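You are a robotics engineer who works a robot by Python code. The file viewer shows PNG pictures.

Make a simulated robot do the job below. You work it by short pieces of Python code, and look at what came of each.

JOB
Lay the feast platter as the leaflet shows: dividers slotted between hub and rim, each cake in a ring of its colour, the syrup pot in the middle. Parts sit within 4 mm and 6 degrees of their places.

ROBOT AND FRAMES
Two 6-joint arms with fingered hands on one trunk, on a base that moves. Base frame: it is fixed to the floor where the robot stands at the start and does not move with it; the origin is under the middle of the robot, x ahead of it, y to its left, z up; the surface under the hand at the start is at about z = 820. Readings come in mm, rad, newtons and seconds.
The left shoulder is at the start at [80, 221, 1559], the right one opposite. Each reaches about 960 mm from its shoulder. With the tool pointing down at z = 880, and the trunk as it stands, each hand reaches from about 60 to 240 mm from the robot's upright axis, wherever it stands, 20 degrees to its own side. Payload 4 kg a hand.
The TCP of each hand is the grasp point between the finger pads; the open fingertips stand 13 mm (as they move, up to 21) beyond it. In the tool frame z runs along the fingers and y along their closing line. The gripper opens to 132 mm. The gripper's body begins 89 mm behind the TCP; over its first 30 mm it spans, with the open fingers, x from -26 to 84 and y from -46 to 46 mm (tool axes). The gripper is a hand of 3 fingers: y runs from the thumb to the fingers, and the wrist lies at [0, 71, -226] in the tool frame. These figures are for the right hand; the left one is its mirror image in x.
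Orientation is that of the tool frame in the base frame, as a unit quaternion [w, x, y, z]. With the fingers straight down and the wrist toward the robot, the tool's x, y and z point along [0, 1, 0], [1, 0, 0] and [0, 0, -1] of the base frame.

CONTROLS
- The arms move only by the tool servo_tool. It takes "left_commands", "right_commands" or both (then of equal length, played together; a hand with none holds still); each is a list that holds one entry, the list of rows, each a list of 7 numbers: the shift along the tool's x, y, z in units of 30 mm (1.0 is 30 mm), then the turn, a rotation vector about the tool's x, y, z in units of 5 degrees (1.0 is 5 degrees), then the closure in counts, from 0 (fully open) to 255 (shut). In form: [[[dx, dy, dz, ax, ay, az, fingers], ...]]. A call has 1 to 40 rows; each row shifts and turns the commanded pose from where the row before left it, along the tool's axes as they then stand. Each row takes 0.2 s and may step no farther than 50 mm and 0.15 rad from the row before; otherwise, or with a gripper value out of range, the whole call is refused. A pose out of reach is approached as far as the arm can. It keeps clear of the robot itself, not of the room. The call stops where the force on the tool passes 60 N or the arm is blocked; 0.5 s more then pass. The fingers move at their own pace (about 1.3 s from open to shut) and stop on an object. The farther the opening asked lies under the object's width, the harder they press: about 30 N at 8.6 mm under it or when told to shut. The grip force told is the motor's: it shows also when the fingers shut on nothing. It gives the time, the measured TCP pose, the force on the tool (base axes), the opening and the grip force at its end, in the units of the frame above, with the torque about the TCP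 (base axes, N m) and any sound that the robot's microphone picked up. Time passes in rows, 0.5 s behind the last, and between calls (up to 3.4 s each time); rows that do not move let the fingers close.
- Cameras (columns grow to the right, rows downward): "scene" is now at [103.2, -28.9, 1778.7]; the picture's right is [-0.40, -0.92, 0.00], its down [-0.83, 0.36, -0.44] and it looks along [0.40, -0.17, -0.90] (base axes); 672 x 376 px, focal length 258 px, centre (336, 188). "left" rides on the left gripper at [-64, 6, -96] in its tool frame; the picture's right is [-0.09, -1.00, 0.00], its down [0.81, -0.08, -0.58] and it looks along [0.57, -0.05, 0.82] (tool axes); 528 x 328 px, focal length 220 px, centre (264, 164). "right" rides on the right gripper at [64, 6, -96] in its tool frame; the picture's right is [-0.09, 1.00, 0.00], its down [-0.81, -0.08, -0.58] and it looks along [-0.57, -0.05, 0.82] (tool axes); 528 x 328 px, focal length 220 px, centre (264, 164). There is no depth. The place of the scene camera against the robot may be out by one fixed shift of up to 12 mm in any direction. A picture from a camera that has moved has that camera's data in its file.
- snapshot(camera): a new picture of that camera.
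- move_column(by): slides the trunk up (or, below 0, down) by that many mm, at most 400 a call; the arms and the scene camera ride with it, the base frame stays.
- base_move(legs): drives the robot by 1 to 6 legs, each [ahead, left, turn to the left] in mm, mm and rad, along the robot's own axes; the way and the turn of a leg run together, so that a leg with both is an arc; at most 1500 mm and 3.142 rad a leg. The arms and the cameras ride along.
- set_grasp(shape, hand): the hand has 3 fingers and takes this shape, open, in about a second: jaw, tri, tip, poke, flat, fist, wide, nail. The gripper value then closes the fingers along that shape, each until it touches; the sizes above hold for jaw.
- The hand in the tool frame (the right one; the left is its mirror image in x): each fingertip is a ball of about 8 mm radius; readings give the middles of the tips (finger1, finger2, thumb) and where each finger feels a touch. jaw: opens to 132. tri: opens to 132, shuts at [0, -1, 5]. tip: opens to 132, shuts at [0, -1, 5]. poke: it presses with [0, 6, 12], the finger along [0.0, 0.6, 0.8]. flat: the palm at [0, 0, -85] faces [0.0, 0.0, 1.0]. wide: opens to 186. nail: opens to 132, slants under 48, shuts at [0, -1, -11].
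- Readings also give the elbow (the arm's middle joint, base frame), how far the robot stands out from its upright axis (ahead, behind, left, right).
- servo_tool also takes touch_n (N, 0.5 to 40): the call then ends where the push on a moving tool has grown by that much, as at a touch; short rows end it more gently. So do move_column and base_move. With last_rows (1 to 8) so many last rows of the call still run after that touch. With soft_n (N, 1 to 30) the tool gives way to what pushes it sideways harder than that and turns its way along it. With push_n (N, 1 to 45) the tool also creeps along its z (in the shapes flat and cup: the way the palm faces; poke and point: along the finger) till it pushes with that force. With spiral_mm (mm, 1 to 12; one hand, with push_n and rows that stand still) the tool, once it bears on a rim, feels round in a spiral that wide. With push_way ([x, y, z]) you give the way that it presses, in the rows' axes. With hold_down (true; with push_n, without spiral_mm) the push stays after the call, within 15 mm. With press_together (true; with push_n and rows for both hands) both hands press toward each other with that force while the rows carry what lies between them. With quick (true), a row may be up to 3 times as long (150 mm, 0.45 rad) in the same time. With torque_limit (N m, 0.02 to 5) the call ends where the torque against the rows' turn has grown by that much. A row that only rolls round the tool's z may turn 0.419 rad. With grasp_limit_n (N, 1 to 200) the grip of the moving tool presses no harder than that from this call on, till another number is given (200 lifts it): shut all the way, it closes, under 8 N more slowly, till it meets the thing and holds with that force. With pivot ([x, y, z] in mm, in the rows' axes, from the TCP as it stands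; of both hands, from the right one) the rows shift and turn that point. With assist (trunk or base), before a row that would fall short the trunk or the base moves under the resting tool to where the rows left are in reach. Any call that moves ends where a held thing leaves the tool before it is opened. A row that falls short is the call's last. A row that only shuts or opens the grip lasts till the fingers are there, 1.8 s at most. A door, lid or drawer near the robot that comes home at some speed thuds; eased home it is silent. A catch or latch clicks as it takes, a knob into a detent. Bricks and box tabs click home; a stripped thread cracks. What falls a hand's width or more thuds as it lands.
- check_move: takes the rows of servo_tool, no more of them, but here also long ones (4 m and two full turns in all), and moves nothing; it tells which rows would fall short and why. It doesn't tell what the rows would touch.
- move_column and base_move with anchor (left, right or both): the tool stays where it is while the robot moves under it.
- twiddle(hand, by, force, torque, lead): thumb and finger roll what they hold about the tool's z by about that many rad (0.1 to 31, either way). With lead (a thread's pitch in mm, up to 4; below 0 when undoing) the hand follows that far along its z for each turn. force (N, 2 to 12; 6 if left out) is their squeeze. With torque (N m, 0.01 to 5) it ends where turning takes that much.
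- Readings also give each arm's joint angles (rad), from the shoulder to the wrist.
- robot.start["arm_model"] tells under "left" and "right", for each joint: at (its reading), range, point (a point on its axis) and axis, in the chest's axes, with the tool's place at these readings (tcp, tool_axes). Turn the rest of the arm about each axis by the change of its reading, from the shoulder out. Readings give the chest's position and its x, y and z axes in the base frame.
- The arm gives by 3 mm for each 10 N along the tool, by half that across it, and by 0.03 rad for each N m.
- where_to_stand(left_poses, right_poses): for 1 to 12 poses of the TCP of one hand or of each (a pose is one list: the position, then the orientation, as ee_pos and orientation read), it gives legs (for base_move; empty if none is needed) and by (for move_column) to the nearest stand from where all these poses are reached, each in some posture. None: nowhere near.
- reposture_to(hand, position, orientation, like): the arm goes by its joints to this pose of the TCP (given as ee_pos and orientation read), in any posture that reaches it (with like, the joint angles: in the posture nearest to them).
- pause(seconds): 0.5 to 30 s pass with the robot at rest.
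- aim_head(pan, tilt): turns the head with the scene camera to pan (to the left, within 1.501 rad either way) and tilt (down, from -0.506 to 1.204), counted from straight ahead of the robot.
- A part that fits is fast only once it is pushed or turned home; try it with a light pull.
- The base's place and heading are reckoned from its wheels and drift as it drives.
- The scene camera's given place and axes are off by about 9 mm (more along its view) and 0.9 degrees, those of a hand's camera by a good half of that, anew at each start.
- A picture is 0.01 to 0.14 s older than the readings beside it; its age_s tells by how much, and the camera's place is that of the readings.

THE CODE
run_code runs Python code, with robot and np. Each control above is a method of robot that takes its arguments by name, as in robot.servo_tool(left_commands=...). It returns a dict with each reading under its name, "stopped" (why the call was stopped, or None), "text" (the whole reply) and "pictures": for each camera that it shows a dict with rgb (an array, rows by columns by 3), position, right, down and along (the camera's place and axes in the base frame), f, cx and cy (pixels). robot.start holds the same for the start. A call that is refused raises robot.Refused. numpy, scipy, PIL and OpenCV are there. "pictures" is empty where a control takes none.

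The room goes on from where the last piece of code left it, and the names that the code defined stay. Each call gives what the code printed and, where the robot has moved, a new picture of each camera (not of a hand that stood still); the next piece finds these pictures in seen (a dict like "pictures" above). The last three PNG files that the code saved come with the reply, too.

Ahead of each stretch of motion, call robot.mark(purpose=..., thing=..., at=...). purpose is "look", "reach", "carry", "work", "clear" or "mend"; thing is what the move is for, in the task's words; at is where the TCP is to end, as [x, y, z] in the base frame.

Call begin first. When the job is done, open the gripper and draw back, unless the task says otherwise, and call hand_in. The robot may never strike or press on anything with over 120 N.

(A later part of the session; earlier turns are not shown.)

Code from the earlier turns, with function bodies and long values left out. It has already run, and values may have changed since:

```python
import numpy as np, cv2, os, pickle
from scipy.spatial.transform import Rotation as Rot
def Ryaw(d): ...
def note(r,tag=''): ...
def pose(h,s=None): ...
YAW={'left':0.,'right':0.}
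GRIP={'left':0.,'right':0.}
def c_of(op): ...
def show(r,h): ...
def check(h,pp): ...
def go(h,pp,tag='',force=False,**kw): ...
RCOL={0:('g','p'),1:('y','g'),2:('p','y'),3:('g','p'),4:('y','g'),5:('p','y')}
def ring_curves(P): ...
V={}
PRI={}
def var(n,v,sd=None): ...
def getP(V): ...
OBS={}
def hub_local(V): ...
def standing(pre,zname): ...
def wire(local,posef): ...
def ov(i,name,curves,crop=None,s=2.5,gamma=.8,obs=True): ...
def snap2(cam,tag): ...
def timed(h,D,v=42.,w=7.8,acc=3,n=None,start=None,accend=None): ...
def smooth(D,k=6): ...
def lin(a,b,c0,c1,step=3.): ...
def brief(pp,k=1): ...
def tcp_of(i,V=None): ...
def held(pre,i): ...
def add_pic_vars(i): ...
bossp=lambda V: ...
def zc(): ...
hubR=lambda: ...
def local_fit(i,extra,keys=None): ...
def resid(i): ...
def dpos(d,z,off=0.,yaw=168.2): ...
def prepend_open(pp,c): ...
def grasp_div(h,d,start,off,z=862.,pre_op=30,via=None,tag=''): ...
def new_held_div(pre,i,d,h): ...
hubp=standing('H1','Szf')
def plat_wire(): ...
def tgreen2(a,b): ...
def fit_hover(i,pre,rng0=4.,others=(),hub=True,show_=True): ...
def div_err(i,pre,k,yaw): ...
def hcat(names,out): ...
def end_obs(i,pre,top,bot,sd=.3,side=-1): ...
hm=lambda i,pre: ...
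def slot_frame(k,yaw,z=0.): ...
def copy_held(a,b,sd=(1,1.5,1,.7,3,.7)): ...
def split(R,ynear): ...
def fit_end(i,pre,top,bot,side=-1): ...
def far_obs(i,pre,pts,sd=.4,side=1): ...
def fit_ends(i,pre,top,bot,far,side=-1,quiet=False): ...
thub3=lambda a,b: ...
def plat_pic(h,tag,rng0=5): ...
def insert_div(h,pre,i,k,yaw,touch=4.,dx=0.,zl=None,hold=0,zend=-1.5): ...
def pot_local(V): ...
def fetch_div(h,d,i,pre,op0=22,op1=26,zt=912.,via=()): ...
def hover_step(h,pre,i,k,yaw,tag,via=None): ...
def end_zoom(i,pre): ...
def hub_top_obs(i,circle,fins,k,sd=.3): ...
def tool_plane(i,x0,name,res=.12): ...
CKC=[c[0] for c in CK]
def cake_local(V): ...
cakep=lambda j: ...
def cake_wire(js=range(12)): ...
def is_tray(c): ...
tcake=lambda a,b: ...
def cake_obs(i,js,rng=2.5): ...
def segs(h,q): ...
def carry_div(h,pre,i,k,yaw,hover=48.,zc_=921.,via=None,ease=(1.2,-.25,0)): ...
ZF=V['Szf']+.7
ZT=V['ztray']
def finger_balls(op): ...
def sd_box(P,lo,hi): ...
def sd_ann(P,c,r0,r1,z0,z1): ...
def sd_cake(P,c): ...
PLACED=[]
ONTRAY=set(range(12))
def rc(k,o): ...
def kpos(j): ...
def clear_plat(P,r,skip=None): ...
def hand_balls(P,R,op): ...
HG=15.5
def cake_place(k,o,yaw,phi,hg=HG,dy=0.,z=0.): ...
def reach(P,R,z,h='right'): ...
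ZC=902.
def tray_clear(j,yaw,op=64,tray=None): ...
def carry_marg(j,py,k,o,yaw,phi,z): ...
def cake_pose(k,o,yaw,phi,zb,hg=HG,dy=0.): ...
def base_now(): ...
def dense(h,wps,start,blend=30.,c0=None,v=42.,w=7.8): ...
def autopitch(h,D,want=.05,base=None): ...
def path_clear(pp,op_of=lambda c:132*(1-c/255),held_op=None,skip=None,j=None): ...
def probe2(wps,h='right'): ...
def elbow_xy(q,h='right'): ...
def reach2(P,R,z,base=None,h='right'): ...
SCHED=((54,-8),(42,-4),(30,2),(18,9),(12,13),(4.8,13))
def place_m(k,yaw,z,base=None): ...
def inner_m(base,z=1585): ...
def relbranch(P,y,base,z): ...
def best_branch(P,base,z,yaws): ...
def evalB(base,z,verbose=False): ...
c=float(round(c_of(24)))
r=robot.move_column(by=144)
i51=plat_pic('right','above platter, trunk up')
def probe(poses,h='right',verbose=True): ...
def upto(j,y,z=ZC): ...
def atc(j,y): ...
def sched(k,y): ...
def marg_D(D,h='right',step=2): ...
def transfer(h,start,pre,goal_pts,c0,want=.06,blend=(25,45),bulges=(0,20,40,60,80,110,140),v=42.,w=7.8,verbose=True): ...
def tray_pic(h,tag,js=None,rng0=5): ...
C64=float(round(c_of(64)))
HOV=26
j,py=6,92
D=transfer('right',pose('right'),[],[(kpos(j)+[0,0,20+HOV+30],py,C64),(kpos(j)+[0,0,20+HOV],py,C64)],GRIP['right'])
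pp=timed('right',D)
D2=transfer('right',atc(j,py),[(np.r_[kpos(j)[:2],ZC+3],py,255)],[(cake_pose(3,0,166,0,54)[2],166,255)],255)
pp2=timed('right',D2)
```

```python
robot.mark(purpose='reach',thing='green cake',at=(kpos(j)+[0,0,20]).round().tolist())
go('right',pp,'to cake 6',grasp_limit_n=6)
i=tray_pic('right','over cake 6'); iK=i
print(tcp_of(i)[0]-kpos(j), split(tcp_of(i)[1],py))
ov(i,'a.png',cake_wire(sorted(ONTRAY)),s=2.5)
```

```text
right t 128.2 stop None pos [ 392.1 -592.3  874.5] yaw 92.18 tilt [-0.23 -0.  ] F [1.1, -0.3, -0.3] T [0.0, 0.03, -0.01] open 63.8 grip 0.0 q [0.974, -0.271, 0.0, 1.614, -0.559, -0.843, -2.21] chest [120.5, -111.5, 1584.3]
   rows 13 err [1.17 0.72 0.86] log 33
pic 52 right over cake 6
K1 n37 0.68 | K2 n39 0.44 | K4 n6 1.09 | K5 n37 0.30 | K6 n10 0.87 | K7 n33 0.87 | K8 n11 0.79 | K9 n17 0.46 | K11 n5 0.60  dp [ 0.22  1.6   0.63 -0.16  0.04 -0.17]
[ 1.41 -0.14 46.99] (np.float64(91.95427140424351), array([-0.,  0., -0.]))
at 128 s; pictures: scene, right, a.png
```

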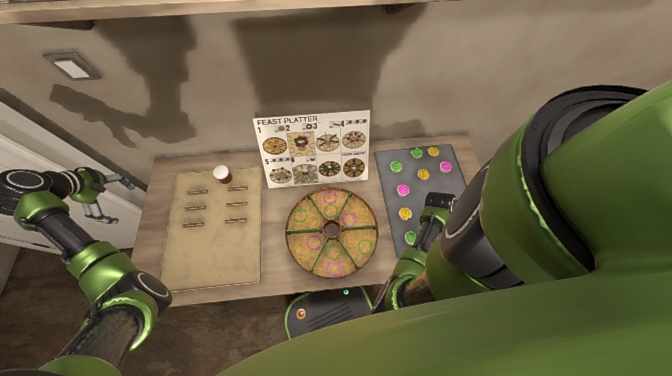

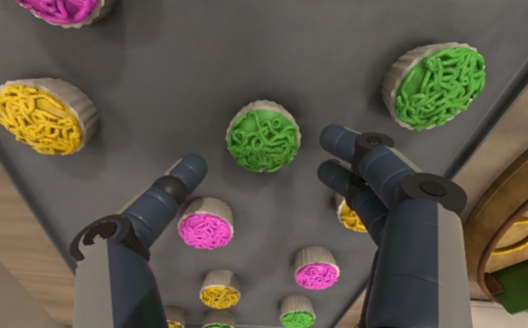

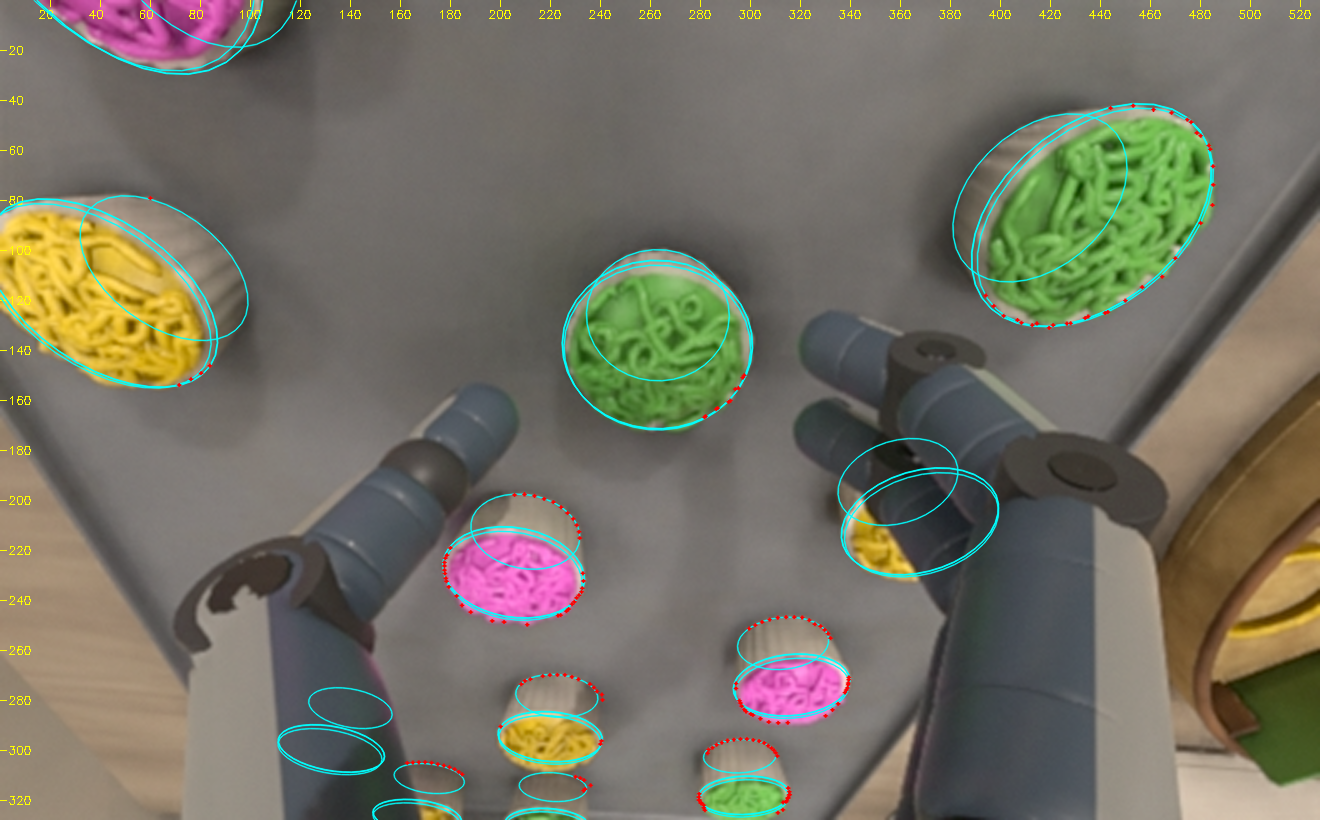

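```python
def grasp_cake(j,py,i,force=6,hg=HG):
    R=Ryaw(py); P=kpos(j)-R@np.array([0,.6,hg+4.5]); st=tcp_of(i)
    D=dense('right',[(np.r_[P[:2],(st[0][2]+P[2])/2],py,C64),(P,py,C64)],st,8,c0=C64)
    pp=timed('right',D,v=14,acc=1.5,accend=2.5); pp[1].append((P,R,255,py))
    return go('right',pp,'grasp cake %d'%j,grasp_limit_n=force)
r=grasp_cake(j,py,iK)
print(r['right_fingertips'],r.get('right_touch'))
i=tray_pic('right','holding cake 6',js=ONTRAY-{j}); iG=i
print(tcp_of(i)[0]-kpos(j))
ov(i,'a.png',cake_wire(sorted(ONTRAY)),s=2.5)
```

```text
right t 130.8 stop None pos [ 390.3 -594.9  846.8] yaw 92.06 tilt [-0.12  0.46] F [-1.0, -0.2, -0.3] T [0.02, 0.03, 0.02] open 40.7 grip 6.3 q [0.984, -0.241, 0.0, 1.51, -0.583, -0.777, -2.169] chest [120.6, -111.7, 1584.3]
   rows 5 err [-0.65 -1.28 -0.84] log 34
[[11.9, 28.7, 4.7], [-12.1, 29.3, 5.5], [0.6, -28.5, 3.8]] [[9.6, 22.6, 3.9], [-9.1, 22.9, 4.8], [-0.4, -21.5, 2.9]]
pic 53 right holding cake 6
K1 n29 0.56 | K2 n32 0.41 | K5 n14 0.38 | K7 n15 0.86 | K9 n17 0.46 | K11 n4 0.35 | K10 n4 0.53  dp [ 0.45 -0.18  0.91  0.1  -0.01 -0.03]
[ 0.39 -1.13 20.23]
at 131 s; pictures: scene, right, a.png
```

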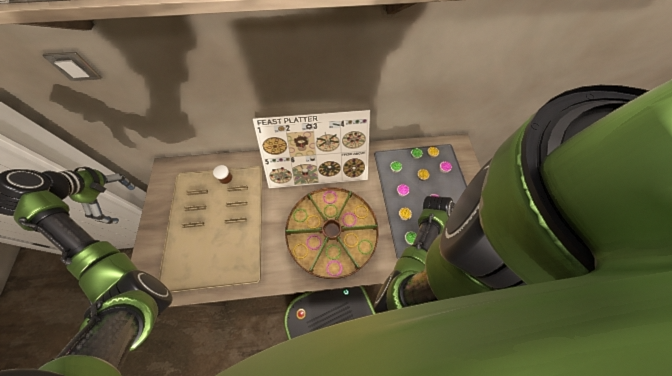

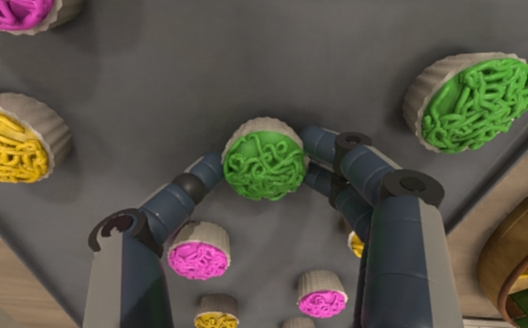

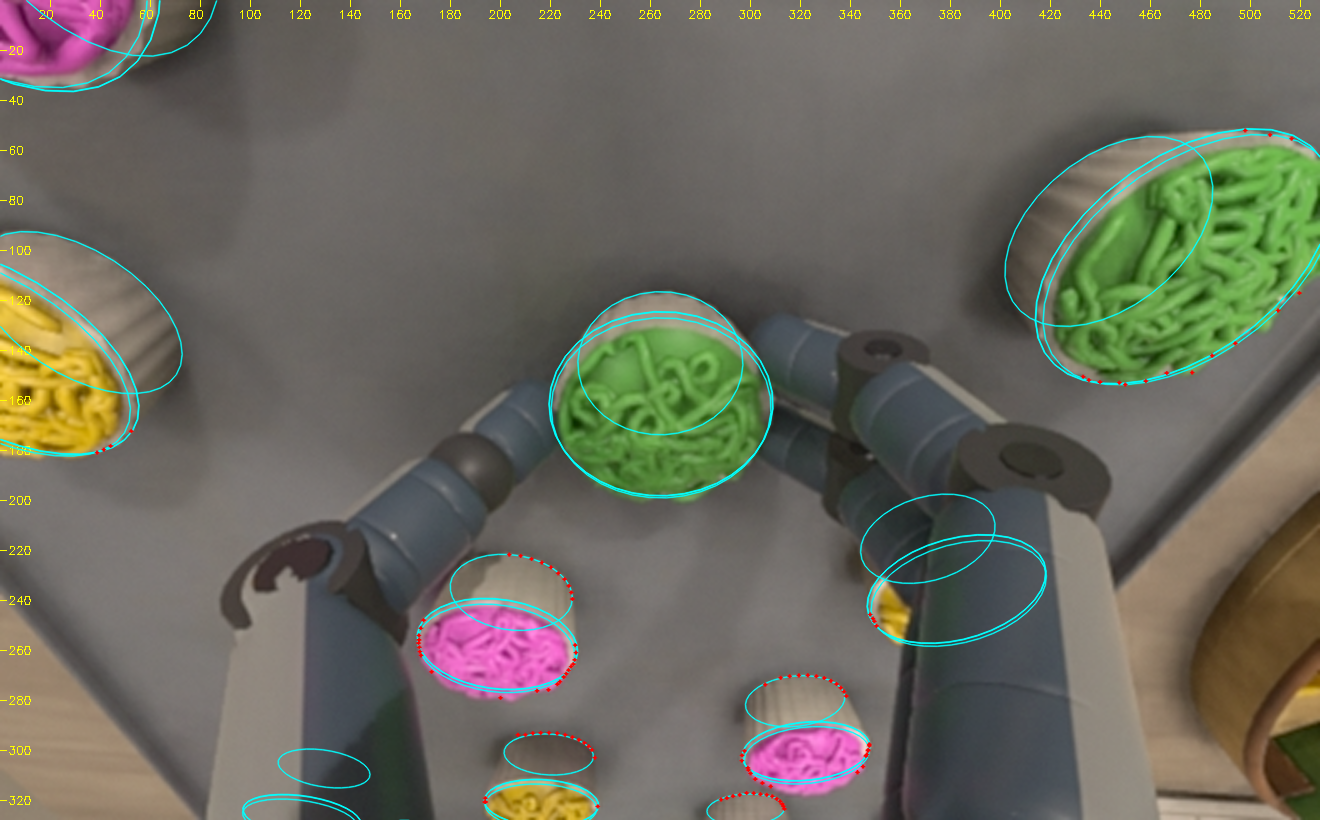

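```python
def is_tray(c): return abs(c[0]-c[2])<.14*c.mean()+4 and c[0]>=c[2]-6 and c.mean()>45 and abs(c[1]-(c[0]+c[2])/2)<7
CY=1.3
def cake_place(k,o,yaw,phi,hg=HG,dy=0.,z=0.):
    """cake pose and TCP pose; the cake leans toward the fingers' side by phi, its low edge z over the floor"""
    yv=np.array([np.cos(np.radians(yaw)),np.sin(np.radians(yaw)),0]); T=Rot.from_rotvec(np.cross([0,0,1],yv)*np.radians(phi)).as_matrix()
    edge=rc(k,o)+(20.9+dy)*yv+[0,0,z]; oc=edge-T@(20.9*yv)
    Rt=T@Ryaw(yaw); return oc,T,oc-Rt@np.array([0,CY,hg+4.5]),Rt
def wp_of(P,R,c,ynear):
    y,t=split(R,ynear); return (P,y,c,t)
def carry(j,py,k,o,y,phi0,start,zb=54):
    P1,R1=cake_pose(k,o,y,phi0,zb)[2:]
    D=transfer('right',start,[(np.r_[start[0][:2],ZC+4],py,255)],[wp_of(P1,R1,255,y)],255)
    return timed('right',D),P1
k,y=3,166
pp,P1=carry(j,py,k,0,y,0,tcp_of(iG)); brief(pp)
robot.mark(purpose='carry',thing='green cake',at=cake_place(k,0,y,13)[2].round().tolist())
r=go('right',pp,'carry cake 6'); ONTRAY.discard(j)
print(r['right_fingertips'],r.get('right_touch'))
i=plat_pic('right','cake 6 over k3'); iH=i
for n_,v_,s_ in(('x',0,.6),('y',CY,.6),('z',20.2,1.),('a',0,.01),('rx',0,2),('ry',0,2)): var('C'+n_,v_,s_)
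ov(i,'a.png',plat_wire()+wire(cake_local,held('C',i)),s=2.5,obs=False)
print(tcp_of(i)[0]-P1, split(tcp_of(i)[1],y))
```

```text
transfer margin 0.06 bulge -140 fy 0.35 tilt 0
[(391, -594, 861, 92, 0), (392, -593, 888, 92, 0), (412, -566, 906, 96, 0), (437, -534, 906, 100, 0), (461, -502, 906, 104, 0), (482, -468, 906, 109, 0), (493, -429, 905, 116, 0), (493, -390, 905, 123, 0), (486, -353, 905, 131, 0), (474, -318, 905, 138, 0), (459, -284, 905, 146, 0), (442, -251, 905, 153, 0), (425, -223, 905, 160, 0), (414, -205, 905, 164, 0), (408, -195, 905, 166, 0)]
right t 134.3 stop None pos [ 406.4 -193.5  903.3] yaw 165.94 tilt [ 0.28 -0.36] F [0.2, 0.2, -0.7] T [-0.02, 0.02, 0.0] open 40.7 grip 6.2 q [-0.799, -0.483, 0.0, 1.852, -0.709, -1.145, -1.768] chest [120.3, -111.2, 1584.3]
   rows 15 err [-1.31  1.99 -1.2 ] log 35
[[11.9, 28.7, 4.7], [-12.1, 29.3, 5.5], [0.6, -28.5, 3.8]] [[9.7, 22.9, 3.8], [-8.7, 23.3, 4.3], [0.4, -21.0, 3.0]]
pic 54 right cake 6 over k3
rings n151 0.29  dp [-1.17 -0.1   0.22  0.03 -0.01  0.09]
[-0.72  0.41 -0.3 ] (np.float64(165.97541242352526), array([-0.  , -0.01,  0.  ]))
at 134 s; pictures: scene, right, a.png
```

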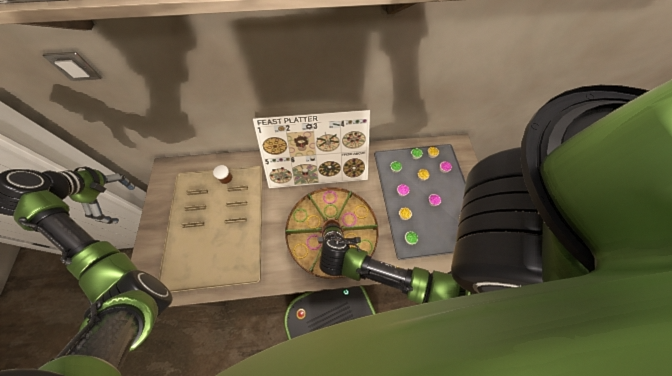

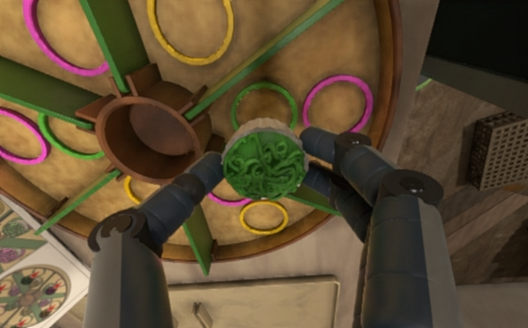

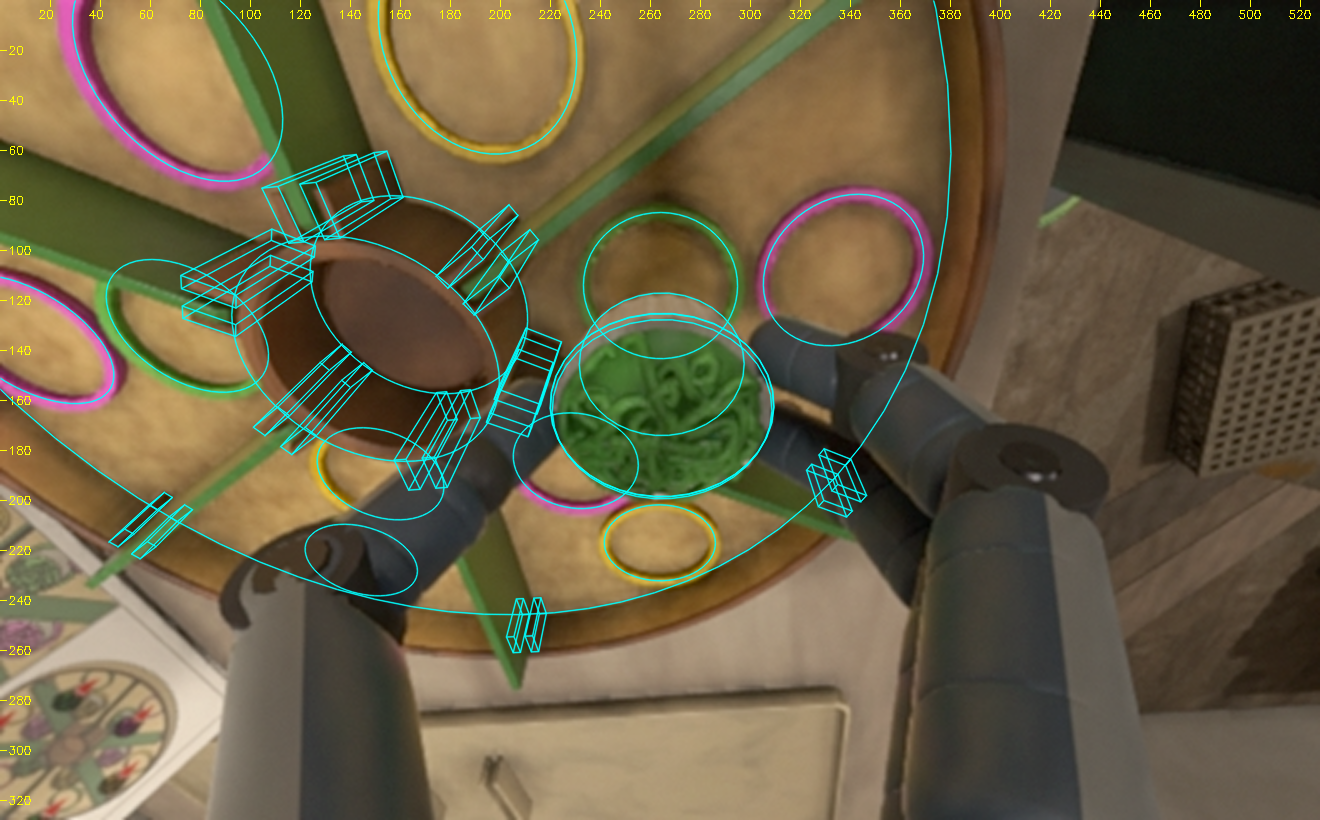

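```python
def cl(P,R,op,k=None):
    B_,r_=hand_balls(P,R,op); d=clear_plat(B_,r_)
    if k is not None:
        s=sd_cake2(B_,rc(*k))-r_; n=len(B_)//3; d['thumb/cake']=s[:n].min(); d['fing/cake']=s[n:].min()
    return ' '.join('%s %.1f'%(a,b) for a,b in d.items() if b<9)
def sd_cake2(P,c):
    r_=np.hypot(*(P[:,:2]-c[:2]).T); z=P[:,2]-c[2]; A=np.array([20.9,0]); B=np.array([24.9,20.]); X=np.c_[r_,z]
    t=np.clip((X-A)@(B-A)/((B-A)@(B-A)),0,1); d=np.linalg.norm(X-(A+t[:,None]*(B-A)),axis=1)
    return d
for ph in(6,8,10,13):
    oc,T,P,R=cake_place(3,0,166,ph,hg=15.7,dy=0)
    print('phi',ph,'TCP z',(P[2]-ZF).round(1))
    print('  held   ',cl(P,R,42))
    for op,dz in((50,0),(50,3),(52,5),(52,10),(52,15),(54,3)): print('  open',op,dz,cl(P+[0,0,dz],R,op,(3,0)))
```

```text
phi 6 TCP z 22.4
  held    hub -0.6 fins 5.8 ring 2.6 floor 6.5
  open 50 0 hub -3.6 fins 4.2 div 7.9 ring 1.6 floor 6.1 thumb/cake -0.1 fing/cake 2.8
  open 50 3 hub -2.4 fins 5.0 div 8.4 ring 4.6 thumb/cake 1.1 fing/cake 2.3
  open 52 5 hub -2.4 fins 5.1 div 8.6 ring 6.4 thumb/cake 3.1 fing/cake 2.9
  open 52 10 hub -0.3 fins 6.4 thumb/cake 6.7 fing/cake 3.5
  open 52 15 hub 1.7 fins 7.7 fing/cake 6.0
  open 54 3 hub -3.9 fins 4.2 div 7.7 ring 4.2 floor 8.8 thumb/cake 2.9 fing/cake 4.1
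phi 8 TCP z 23.1
  held    hub 1.6 fins 7.0 ring 2.5 floor 6.2
  open 50 0 hub -1.5 fins 5.5 div 9.0 ring 1.1 floor 5.6 thumb/cake -0.2 fing/cake 3.4
  open 50 3 hub -0.3 fins 6.2 ring 4.1 floor 8.6 thumb/cake 1.6 fing/cake 2.8
  open 52 5 hub -0.3 fins 6.3 ring 5.9 thumb/cake 3.8 fing/cake 3.4
  open 52 10 hub 1.6 fins 7.5 thumb/cake 7.9 fing/cake 3.8
  open 52 15 hub 3.4 fins 8.7 fing/cake 6.1
  open 54 3 hub -1.8 fins 5.4 div 8.9 ring 3.8 floor 8.4 thumb/cake 3.3 fing/cake 4.7
phi 10 TCP z 23.7
  held    hub 3.7 fins 8.2 ring 2.3 floor 5.9
  open 50 0 hub 0.8 fins 6.7 ring 0.6 floor 5.2 thumb/cake 0.2 fing/cake 3.9
  open 50 3 hub 1.8 fins 7.4 ring 3.6 floor 8.2 thumb/cake 2.4 fing/cake 3.3
  open 52 5 hub 1.7 fins 7.4 ring 5.4 thumb/cake 4.8 fing/cake 3.9
  open 52 10 hub 3.3 fins 8.5 fing/cake 4.1
  open 52 15 hub 5.0 fing/cake 6.2
  open 54 3 hub 0.1 fins 6.5 ring 3.3 floor 7.9 thumb/cake 3.9 fing/cake 5.2
phi 13 TCP z 24.7
  held    hub 6.9 ring 1.6 floor 5.4
  open 50 0 hub 3.8 fins 8.4 ring -0.1 floor 4.5 thumb/cake 1.4 fing/cake 4.6
  open 50 3 hub 4.7 ring 2.9 floor 7.5 thumb/cake 4.1 fing/cake 4.1
  open 52 5 hub 4.5 ring 4.7 thumb/cake 6.5 fing/cake 4.6
  open 52 10 hub 5.9 fing/cake 4.5
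  open 52 15 hub 7.3 fing/cake 6.3
  open 54 3 hub 3.1 fins 8.2 ring 2.5 floor 7.1 thumb/cake 5.3 fing/cake 6.0
at 134 s; pictures: none, as the robot has not moved
```

```python
PH=11.5
def cake_target(k,o,y,ph,zb=None,z=0.,dy=-.3):
    oc,T,P,R=cake_place(k,o,y,ph,dy=dy,z=z)
    if zb is not None: oc=oc+[0,0,ZF+zb-oc[2]]
    ol=np.array([V['Cx'],V['Cy'],V['Cz']]); return oc-R@ol,R
def lower_D(k,o,y,st,sch,zend=-.6,PH=PH):
    W=[st]+[cake_target(k,o,y,ph,zb) for zb,ph in sch]+[cake_target(k,o,y,PH,z=zend)]; D=[]
    for a,b in zip(W[:-1],W[1:]): D+=lin(a,b,255,255,step=1.)[(1 if D else 0):]
    return smooth(D,3)
def clear_pp(pp,op=None,k=None):
    o={}
    for P,R,c,_ in pp[1]:
        B_,r_=hand_balls(P,R,op or 132*(1-c/255)); d=clear_plat(B_,r_,skip=k)
        for a,b in d.items(): o[a]=min(o.get(a,99),b)
    return ' '.join('%s %.1f'%(a,b) for a,b in o.items() if b<15)
D=lower_D(k,0,y,tcp_of(iH),((42,2),(30,6),(19,10.5),(13,PH)))
pp=timed('right',D,v=5,w=2,acc=1,accend=3); brief(pp); print(clear_pp(pp,42))
r=go('right',pp,'lower cake 6',touch_n=2.)
print(r['right_fingertips'],r.get('right_touch'))
i=plat_pic('right','cake 6 in k3'); iL=i
ov(i,'a.png',plat_wire()+wire(cake_local,held('C',i)),crop=(120,40,400,260),s=4,obs=False)
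print(tcp_of(i)[0]-cake_target(k,0,y,PH)[0], split(tcp_of(i)[1],y), cl(*tcp_of(i),42))
```

```text
[(407, -195, 900, 166, 1), (407, -195, 895, 166, 2), (407, -195, 890, 166, 3), (406, -195, 886, 166, 4), (406, -195, 881, 166, 6), (405, -195, 877, 166, 8), (405, -195, 872, 166, 9), (404, -195, 868, 166, 11), (404, -194, 863, 166, 11), (404, -194, 859, 166, 11), (404, -194, 856, 166, 11), (404, -194, 854, 166, 11)]
hub 4.8 fins 8.9 div 12.4 ring 1.5 floor 5.1
right t 137.0 stop None pos [ 402.7 -194.5  853.4] yaw 165.88 tilt [10.81 -2.56] F [-0.5, 0.4, -0.8] T [-0.04, 0.01, 0.0] open 40.8 grip 5.7 q [-1.035, -0.45, 0.0, 1.618, -0.977, -1.178, -1.353] chest [120.4, -111.2, 1584.3]
   rows 12 err [-0.96 -0.02 -0.72] log 36
[[11.9, 28.7, 4.7], [-12.1, 29.3, 5.5], [0.6, -28.5, 3.8]] [[9.0, 22.9, 3.9], [-8.2, 22.1, 3.4], [0.2, -21.8, 3.1]]
pic 55 right cake 6 in k3
rings n84 0.39  dp [ 1.53  1.4  -0.63 -0.01  0.11  0.12]
[ 0.15 -0.36 -0.31] (np.float64(166.04955746138265), array([-0.04, -0.19,  0.  ])) hub 4.5 fins 8.6 ring 2.0 floor 5.5
at 137 s; pictures: scene, right, a.png
```

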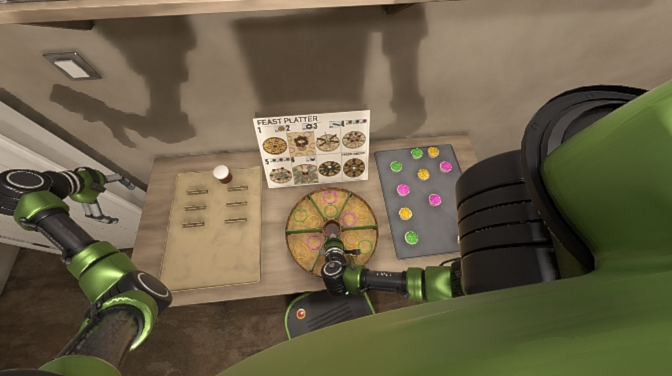

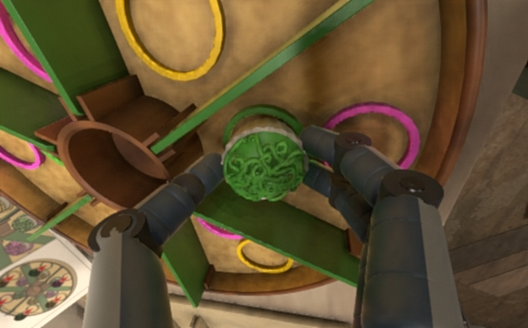

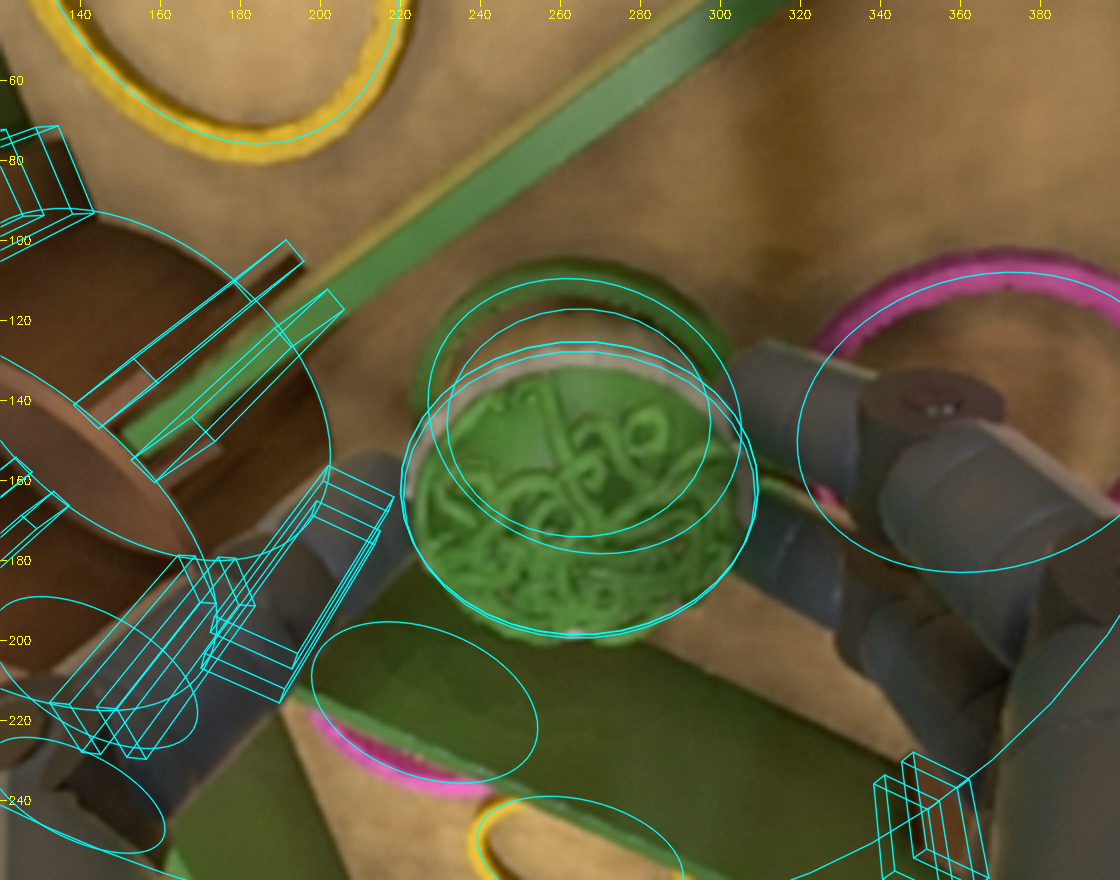

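```python
C48=float(round(c_of(48))); C51=float(round(c_of(51)))
st=tcp_of(iL); P0,R0=st
robot.mark(purpose='clear',thing='green cake',at=(P0+[0,0,52]).round().tolist())
L=[(P0,R0,C48,y)]+[(P0+[0,0,dz],R0,C51,y) for dz in(2,7,17,32,45,52)]
pp=(st,L); print(clear_pp(pp))
r=go('right',pp,'release cake 6'); PLACED.append((3,0))
i=plat_pic('right','after cake 6'); iA=i
var('Q3_0x',rc(3,0)[0],3); var('Q3_0y',rc(3,0)[1],3); var('Q3_0a',0,.01); var('zfloor',830.2,.3)
ov(i,'a.png',wire(cake_local,standing('Q3_0','zfloor')),crop=(170,40,350,200),s=6,obs=False)
```

```text
hub 1.7 fins 7.2 div 10.8 ring 0.5 floor 4.9
right t 139.5 stop None pos [ 404.4 -194.   904.8] yaw 165.88 tilt [10.81 -2.56] F [-0.5, -0.3, 0.2] T [0.01, 0.01, 0.0] open 51.2 grip 0.1 q [-1.035, -0.508, 0.0, 1.815, -0.934, -1.26, -1.473] chest [120.3, -111.3, 1584.3]
   rows 7 err [ 0.59  0.83 -1.62] log 37
pic 56 right after cake 6
rings n171 0.36  dp [-1.41 -0.07 -0.57  0.02  0.11  0.06]
at 140 s; pictures: scene, right, a.png
```

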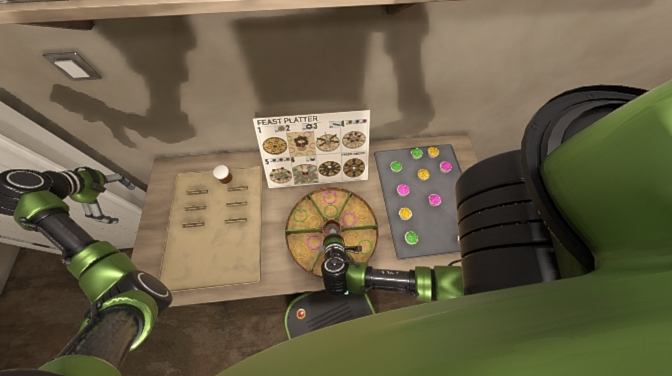

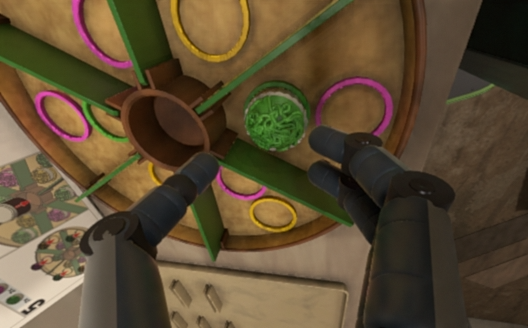

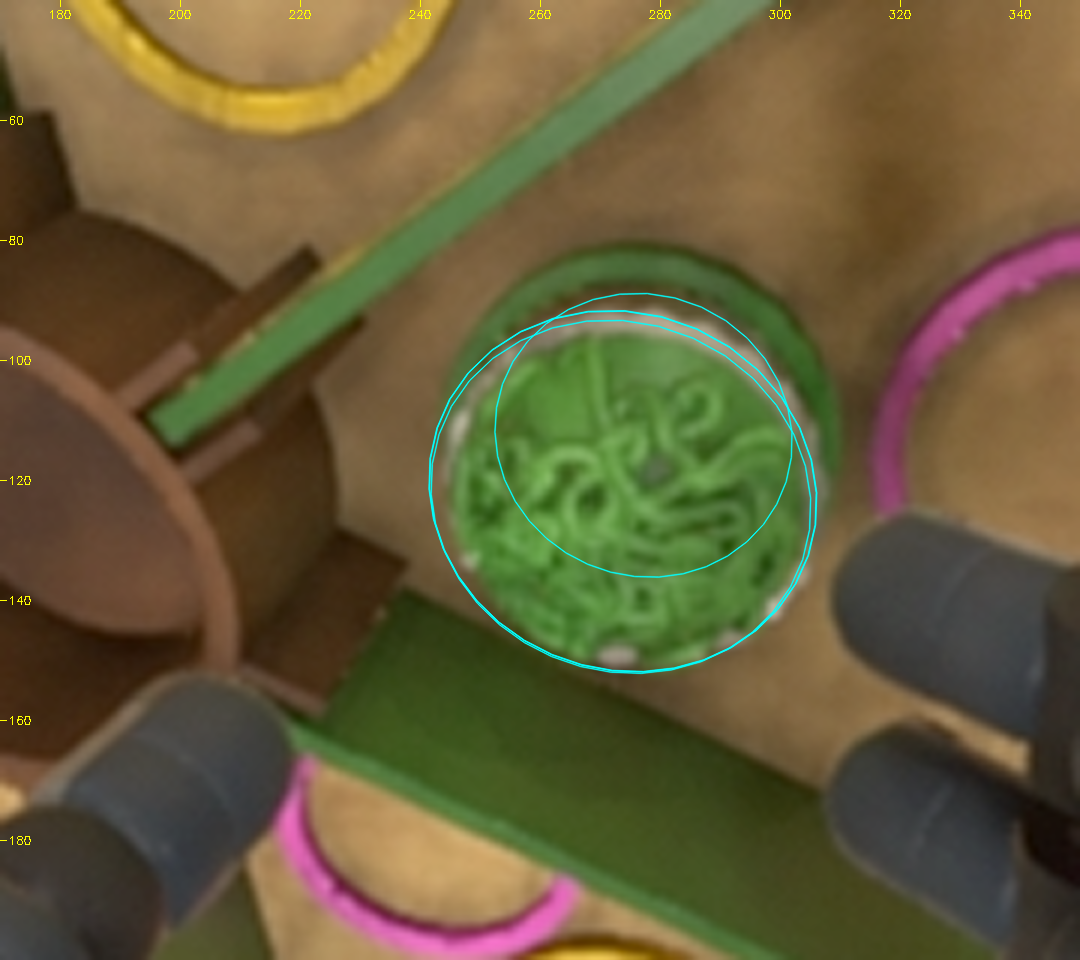

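```python
def reach_cake(j,py,start,pre=(),c0=None,head=None):
    goal=[(kpos(j)+[0,0,20+HOV+26],py,C64),(kpos(j)+[0,0,20+HOV],py,C64)]
    D=transfer('right',start,list(pre),goal,GRIP['right'] if c0 is None else c0)
    return timed('right',D)
def look_cake(j):
    i=tray_pic('right','over cake %d'%j); old=kpos(j)
    for a in'xy': PRI['K%d%s'%(j,a)]=(V['K%d%s'%(j,a)],1.)
    for rng in(3,2): cake_obs(i,sorted(ONTRAY),rng); local_fit(i,['K%dx'%j,'K%dy'%j])
    d=tcp_of(i)[0]-kpos(j); n=len(OBS[(i,'K%d'%j)][1]) if (i,'K%d'%j) in OBS else 0
    print('cake',j,'moved',(kpos(j)-old)[:2],'hand-cake',d,'n',n)
    ov(i,'a%d.png'%j,cake_wire([j]),crop=(164,60,364,220),s=3); return i,d,n
def pick(j,py):
    i,d,n=look_cake(j); assert np.hypot(*d[:2])<7 and abs(d[2]-20-HOV)<6 and n>=12
    R=Ryaw(py); P=kpos(j)-R@np.array([0,1.,HG+4.5]); st=tcp_of(i)
    D=dense('right',[(np.r_[P[:2],(st[0][2]+P[2])/2],py,C64),(P,py,C64)],st,8,c0=C64)
    pp=timed('right',D,v=14,acc=1.5,accend=2.5); pp[1].append((P,R,255,py))
    r=go('right',pp,'grasp cake %d'%j,grasp_limit_n=6); print(r['right_fingertips'],r.get('right_touch'))
    assert 38<r['right_opening']<44 and r['stopped'] is None
    ONTRAY.discard(j)
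    if len(ONTRAY)>=2:
        g=tray_pic('right','holding cake %d'%j); st=tcp_of(g); z=.5*(st[0][2]-ZT)+.5*20
    else: st=(P,R); z=20.
    print('grip z',z, st[0]-P)
    for n_,v_,s_ in(('x',0,.6),('y',CY,.6),('z',z,1.),('a',0,.01),('rx',0,2),('ry',0,2)): var('C'+n_,v_,s_)
    return st
def placed_wire(): return sum([wire(cake_local,lambda V,x=x:(rc(*x),np.eye(3))) for x in PLACED],[])
def look_ring(tag,k,o,y,P1):
    i=plat_pic('right',tag); print('hover err',tcp_of(i)[0]-P1, split(tcp_of(i)[1],y))
    ov(i,'b.png',ring_curves(getP(V))+wire(hub_local,hubp)[:2]+wire(cake_local,held('C',i))+placed_wire(),s=2.5,obs=True); return i
NAME={'p':'pink cake','g':'green cake','y':'yellow cake'}
j,py,k,y=1,106,2,108
print([(a,round(tray_clear(j,a),1)) for a in range(80,131,10)])
pp=reach_cake(j,py,tcp_of(iA)); brief(pp); print(path_clear(pp,j=j))
pc,P1=carry(j,py,k,0,y,0,atc(j,py)); brief(pc)
probe([x[:2] for x in pp[1][::2]]+[atc(j,py)]+[x[:2] for x in pc[1]]+[cake_pose(k,0,y,ph,zb)[2:] for zb,ph in((42,2),(30,6),(19,10.5),(13,PH),(4,PH))])
```

```text
[(80, np.float64(46.7)), (90, np.float64(41.4)), (100, np.float64(38.1)), (110, np.float64(36.9)), (120, np.float64(31.0)), (130, np.float64(26.0))]
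transfer margin 0.09 bulge 0 fy 0.50 tilt 11
[(409, -207, 905, 164, 11), (420, -232, 905, 160, 10), (436, -270, 904, 153, 9), (453, -307, 904, 147, 8), (469, -345, 903, 140, 6), (486, -382, 902, 134, 5), (502, -420, 902, 128, 4), (519, -457, 901, 121, 3), (535, -494, 901, 115, 2), (549, -526, 898, 109, 1), (557, -544, 885, 106, 0), (558, -546, 874, 106, 0)]
div 13.7
transfer margin 0.20 bulge 0 fy 0.50 tilt 0
[(558, -546, 861, 106, 0), (557, -545, 887, 106, 0), (550, -513, 905, 106, 0), (541, -474, 906, 106, 0), (532, -436, 906, 107, 0), (524, -397, 905, 107, 0), (515, -358, 905, 107, 0), (506, -320, 905, 107, 0), (497, -281, 905, 107, 0), (488, -243, 905, 107, 0), (479, -204, 905, 108, 0), (472, -171, 905, 108, 0), (466, -149, 905, 108, 0), (464, -138, 905, 108, 0)]
every row is in reach
at 140 s; pictures: scene
```

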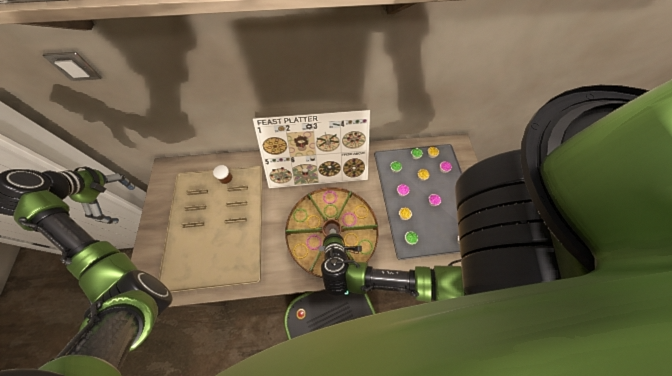

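```python
def fetch(j,py,k,o,y,phi0,pp=None,zb=54):
    global iH
    if pp is not None:
        robot.mark(purpose='reach',thing=NAME[CKC[j]],at=(kpos(j)+[0,0,20]).round().tolist())
        r=go('right',pp,'to cake %d'%j); assert r['stopped'] is None
    assert CKC[j]==RCOL[k][o]
    st=pick(j,py)
    pc,P1=carry(j,py,k,o,y,phi0,st,zb)
    robot.mark(purpose='carry',thing=NAME[CKC[j]],at=cake_place(k,o,y,0 if o else PH)[2].round().tolist())
    r=go('right',pc,'carry cake %d'%j); print(r['right_fingertips'],r.get('right_touch')); assert r['stopped'] is None
    iH=look_ring('cake %d over k%d/%d'%(j,k,o),k,o,y,P1)
fetch(j,py,k,0,y,0,pp)
```

```text
right t 142.5 stop None pos [ 557.7 -544.9  873.6] yaw 105.98 tilt [ 0.26 -0.2 ] F [-0.1, -0.6, -0.4] T [-0.01, -0.02, 0.02] open 63.2 grip 0.1 q [0.557, -0.038, 0.0, 1.395, -0.63, -0.944, -2.033] chest [121.8, -111.8, 1582.4]
   rows 12 err [ 0.08  0.64 -0.04] log 38
pic 57 right over cake 1
K1 n35 0.76 | K4 n11 1.05 | K5 n33 0.46 | K8 n16 0.23 | K9 n27 0.45 | K10 n6 1.23  dp [ 1.3   1.57 -0.58 -0.06  0.12  0.02]
cake 1 moved [0.2  0.11] hand-cake [ 0.02  0.7  46.5 ] n 36
right t 145.2 stop None pos [ 557.9 -546.5  848.7] yaw 105.98 tilt [ 0.13 -0.1 ] F [-0.9, 0.2, 0.0] T [-0.01, 0.0, 0.03] open 43.2 grip 6.1 q [0.56, -0.005, 0.0, 1.281, -0.665, -0.876, -1.976] chest [122.1, -112.0, 1582.4]
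   rows 5 err [-0.2  -0.11  1.06] log 39
[[12.7, 28.1, 5.1], [-11.6, 28.5, 4.9], [-0.6, -29.9, 2.5]] [[10.0, 22.6, 4.5], [-7.9, 23.7, 4.1], [-0.2, -23.3, 2.6]]
pic 58 right holding cake 1
K4 n14 0.36 | K5 n28 0.36 | K8 n9 0.17 | K9 n24 0.54 | K10 n6 0.94  dp [ 0.26  0.87  0.78 -0.09  0.   -0.13]
grip z 20.02902741964948 [ 0.93 -0.53  0.06]
transfer margin 0.19 bulge 0 fy 0.50 tilt 0
right t 148.5 stop None pos [ 463.8 -138.4  906.7] yaw 108.06 tilt [-0.15  0.21] F [0.0, -0.5, -0.2] T [-0.03, -0.01, 0.02] open 42.9 grip 6.0 q [-0.747, -0.108, 0.0, 1.573, -0.602, -1.813, -1.079] chest [121.0, -109.5, 1584.6]
   rows 14 err [-0.15 -0.78  2.2 ] log 40
[[12.7, 28.1, 5.1], [-11.6, 28.5, 4.9], [-0.6, -29.9, 2.5]] [[9.7, 22.5, 3.9], [-8.9, 24.0, 4.2], [-1.2, -22.7, 1.9]]
pic 59 right cake 1 over k2/0
rings n137 0.30  dp [-0.47 -0.55  0.98  0.04  0.06  0.01]
hover err [-0.83 -0.59  3.26] (np.float64(108.00132546258904), array([ 0.,  0., -0.]))
at 149 s; pictures: scene, right, a1.png, b.png
```

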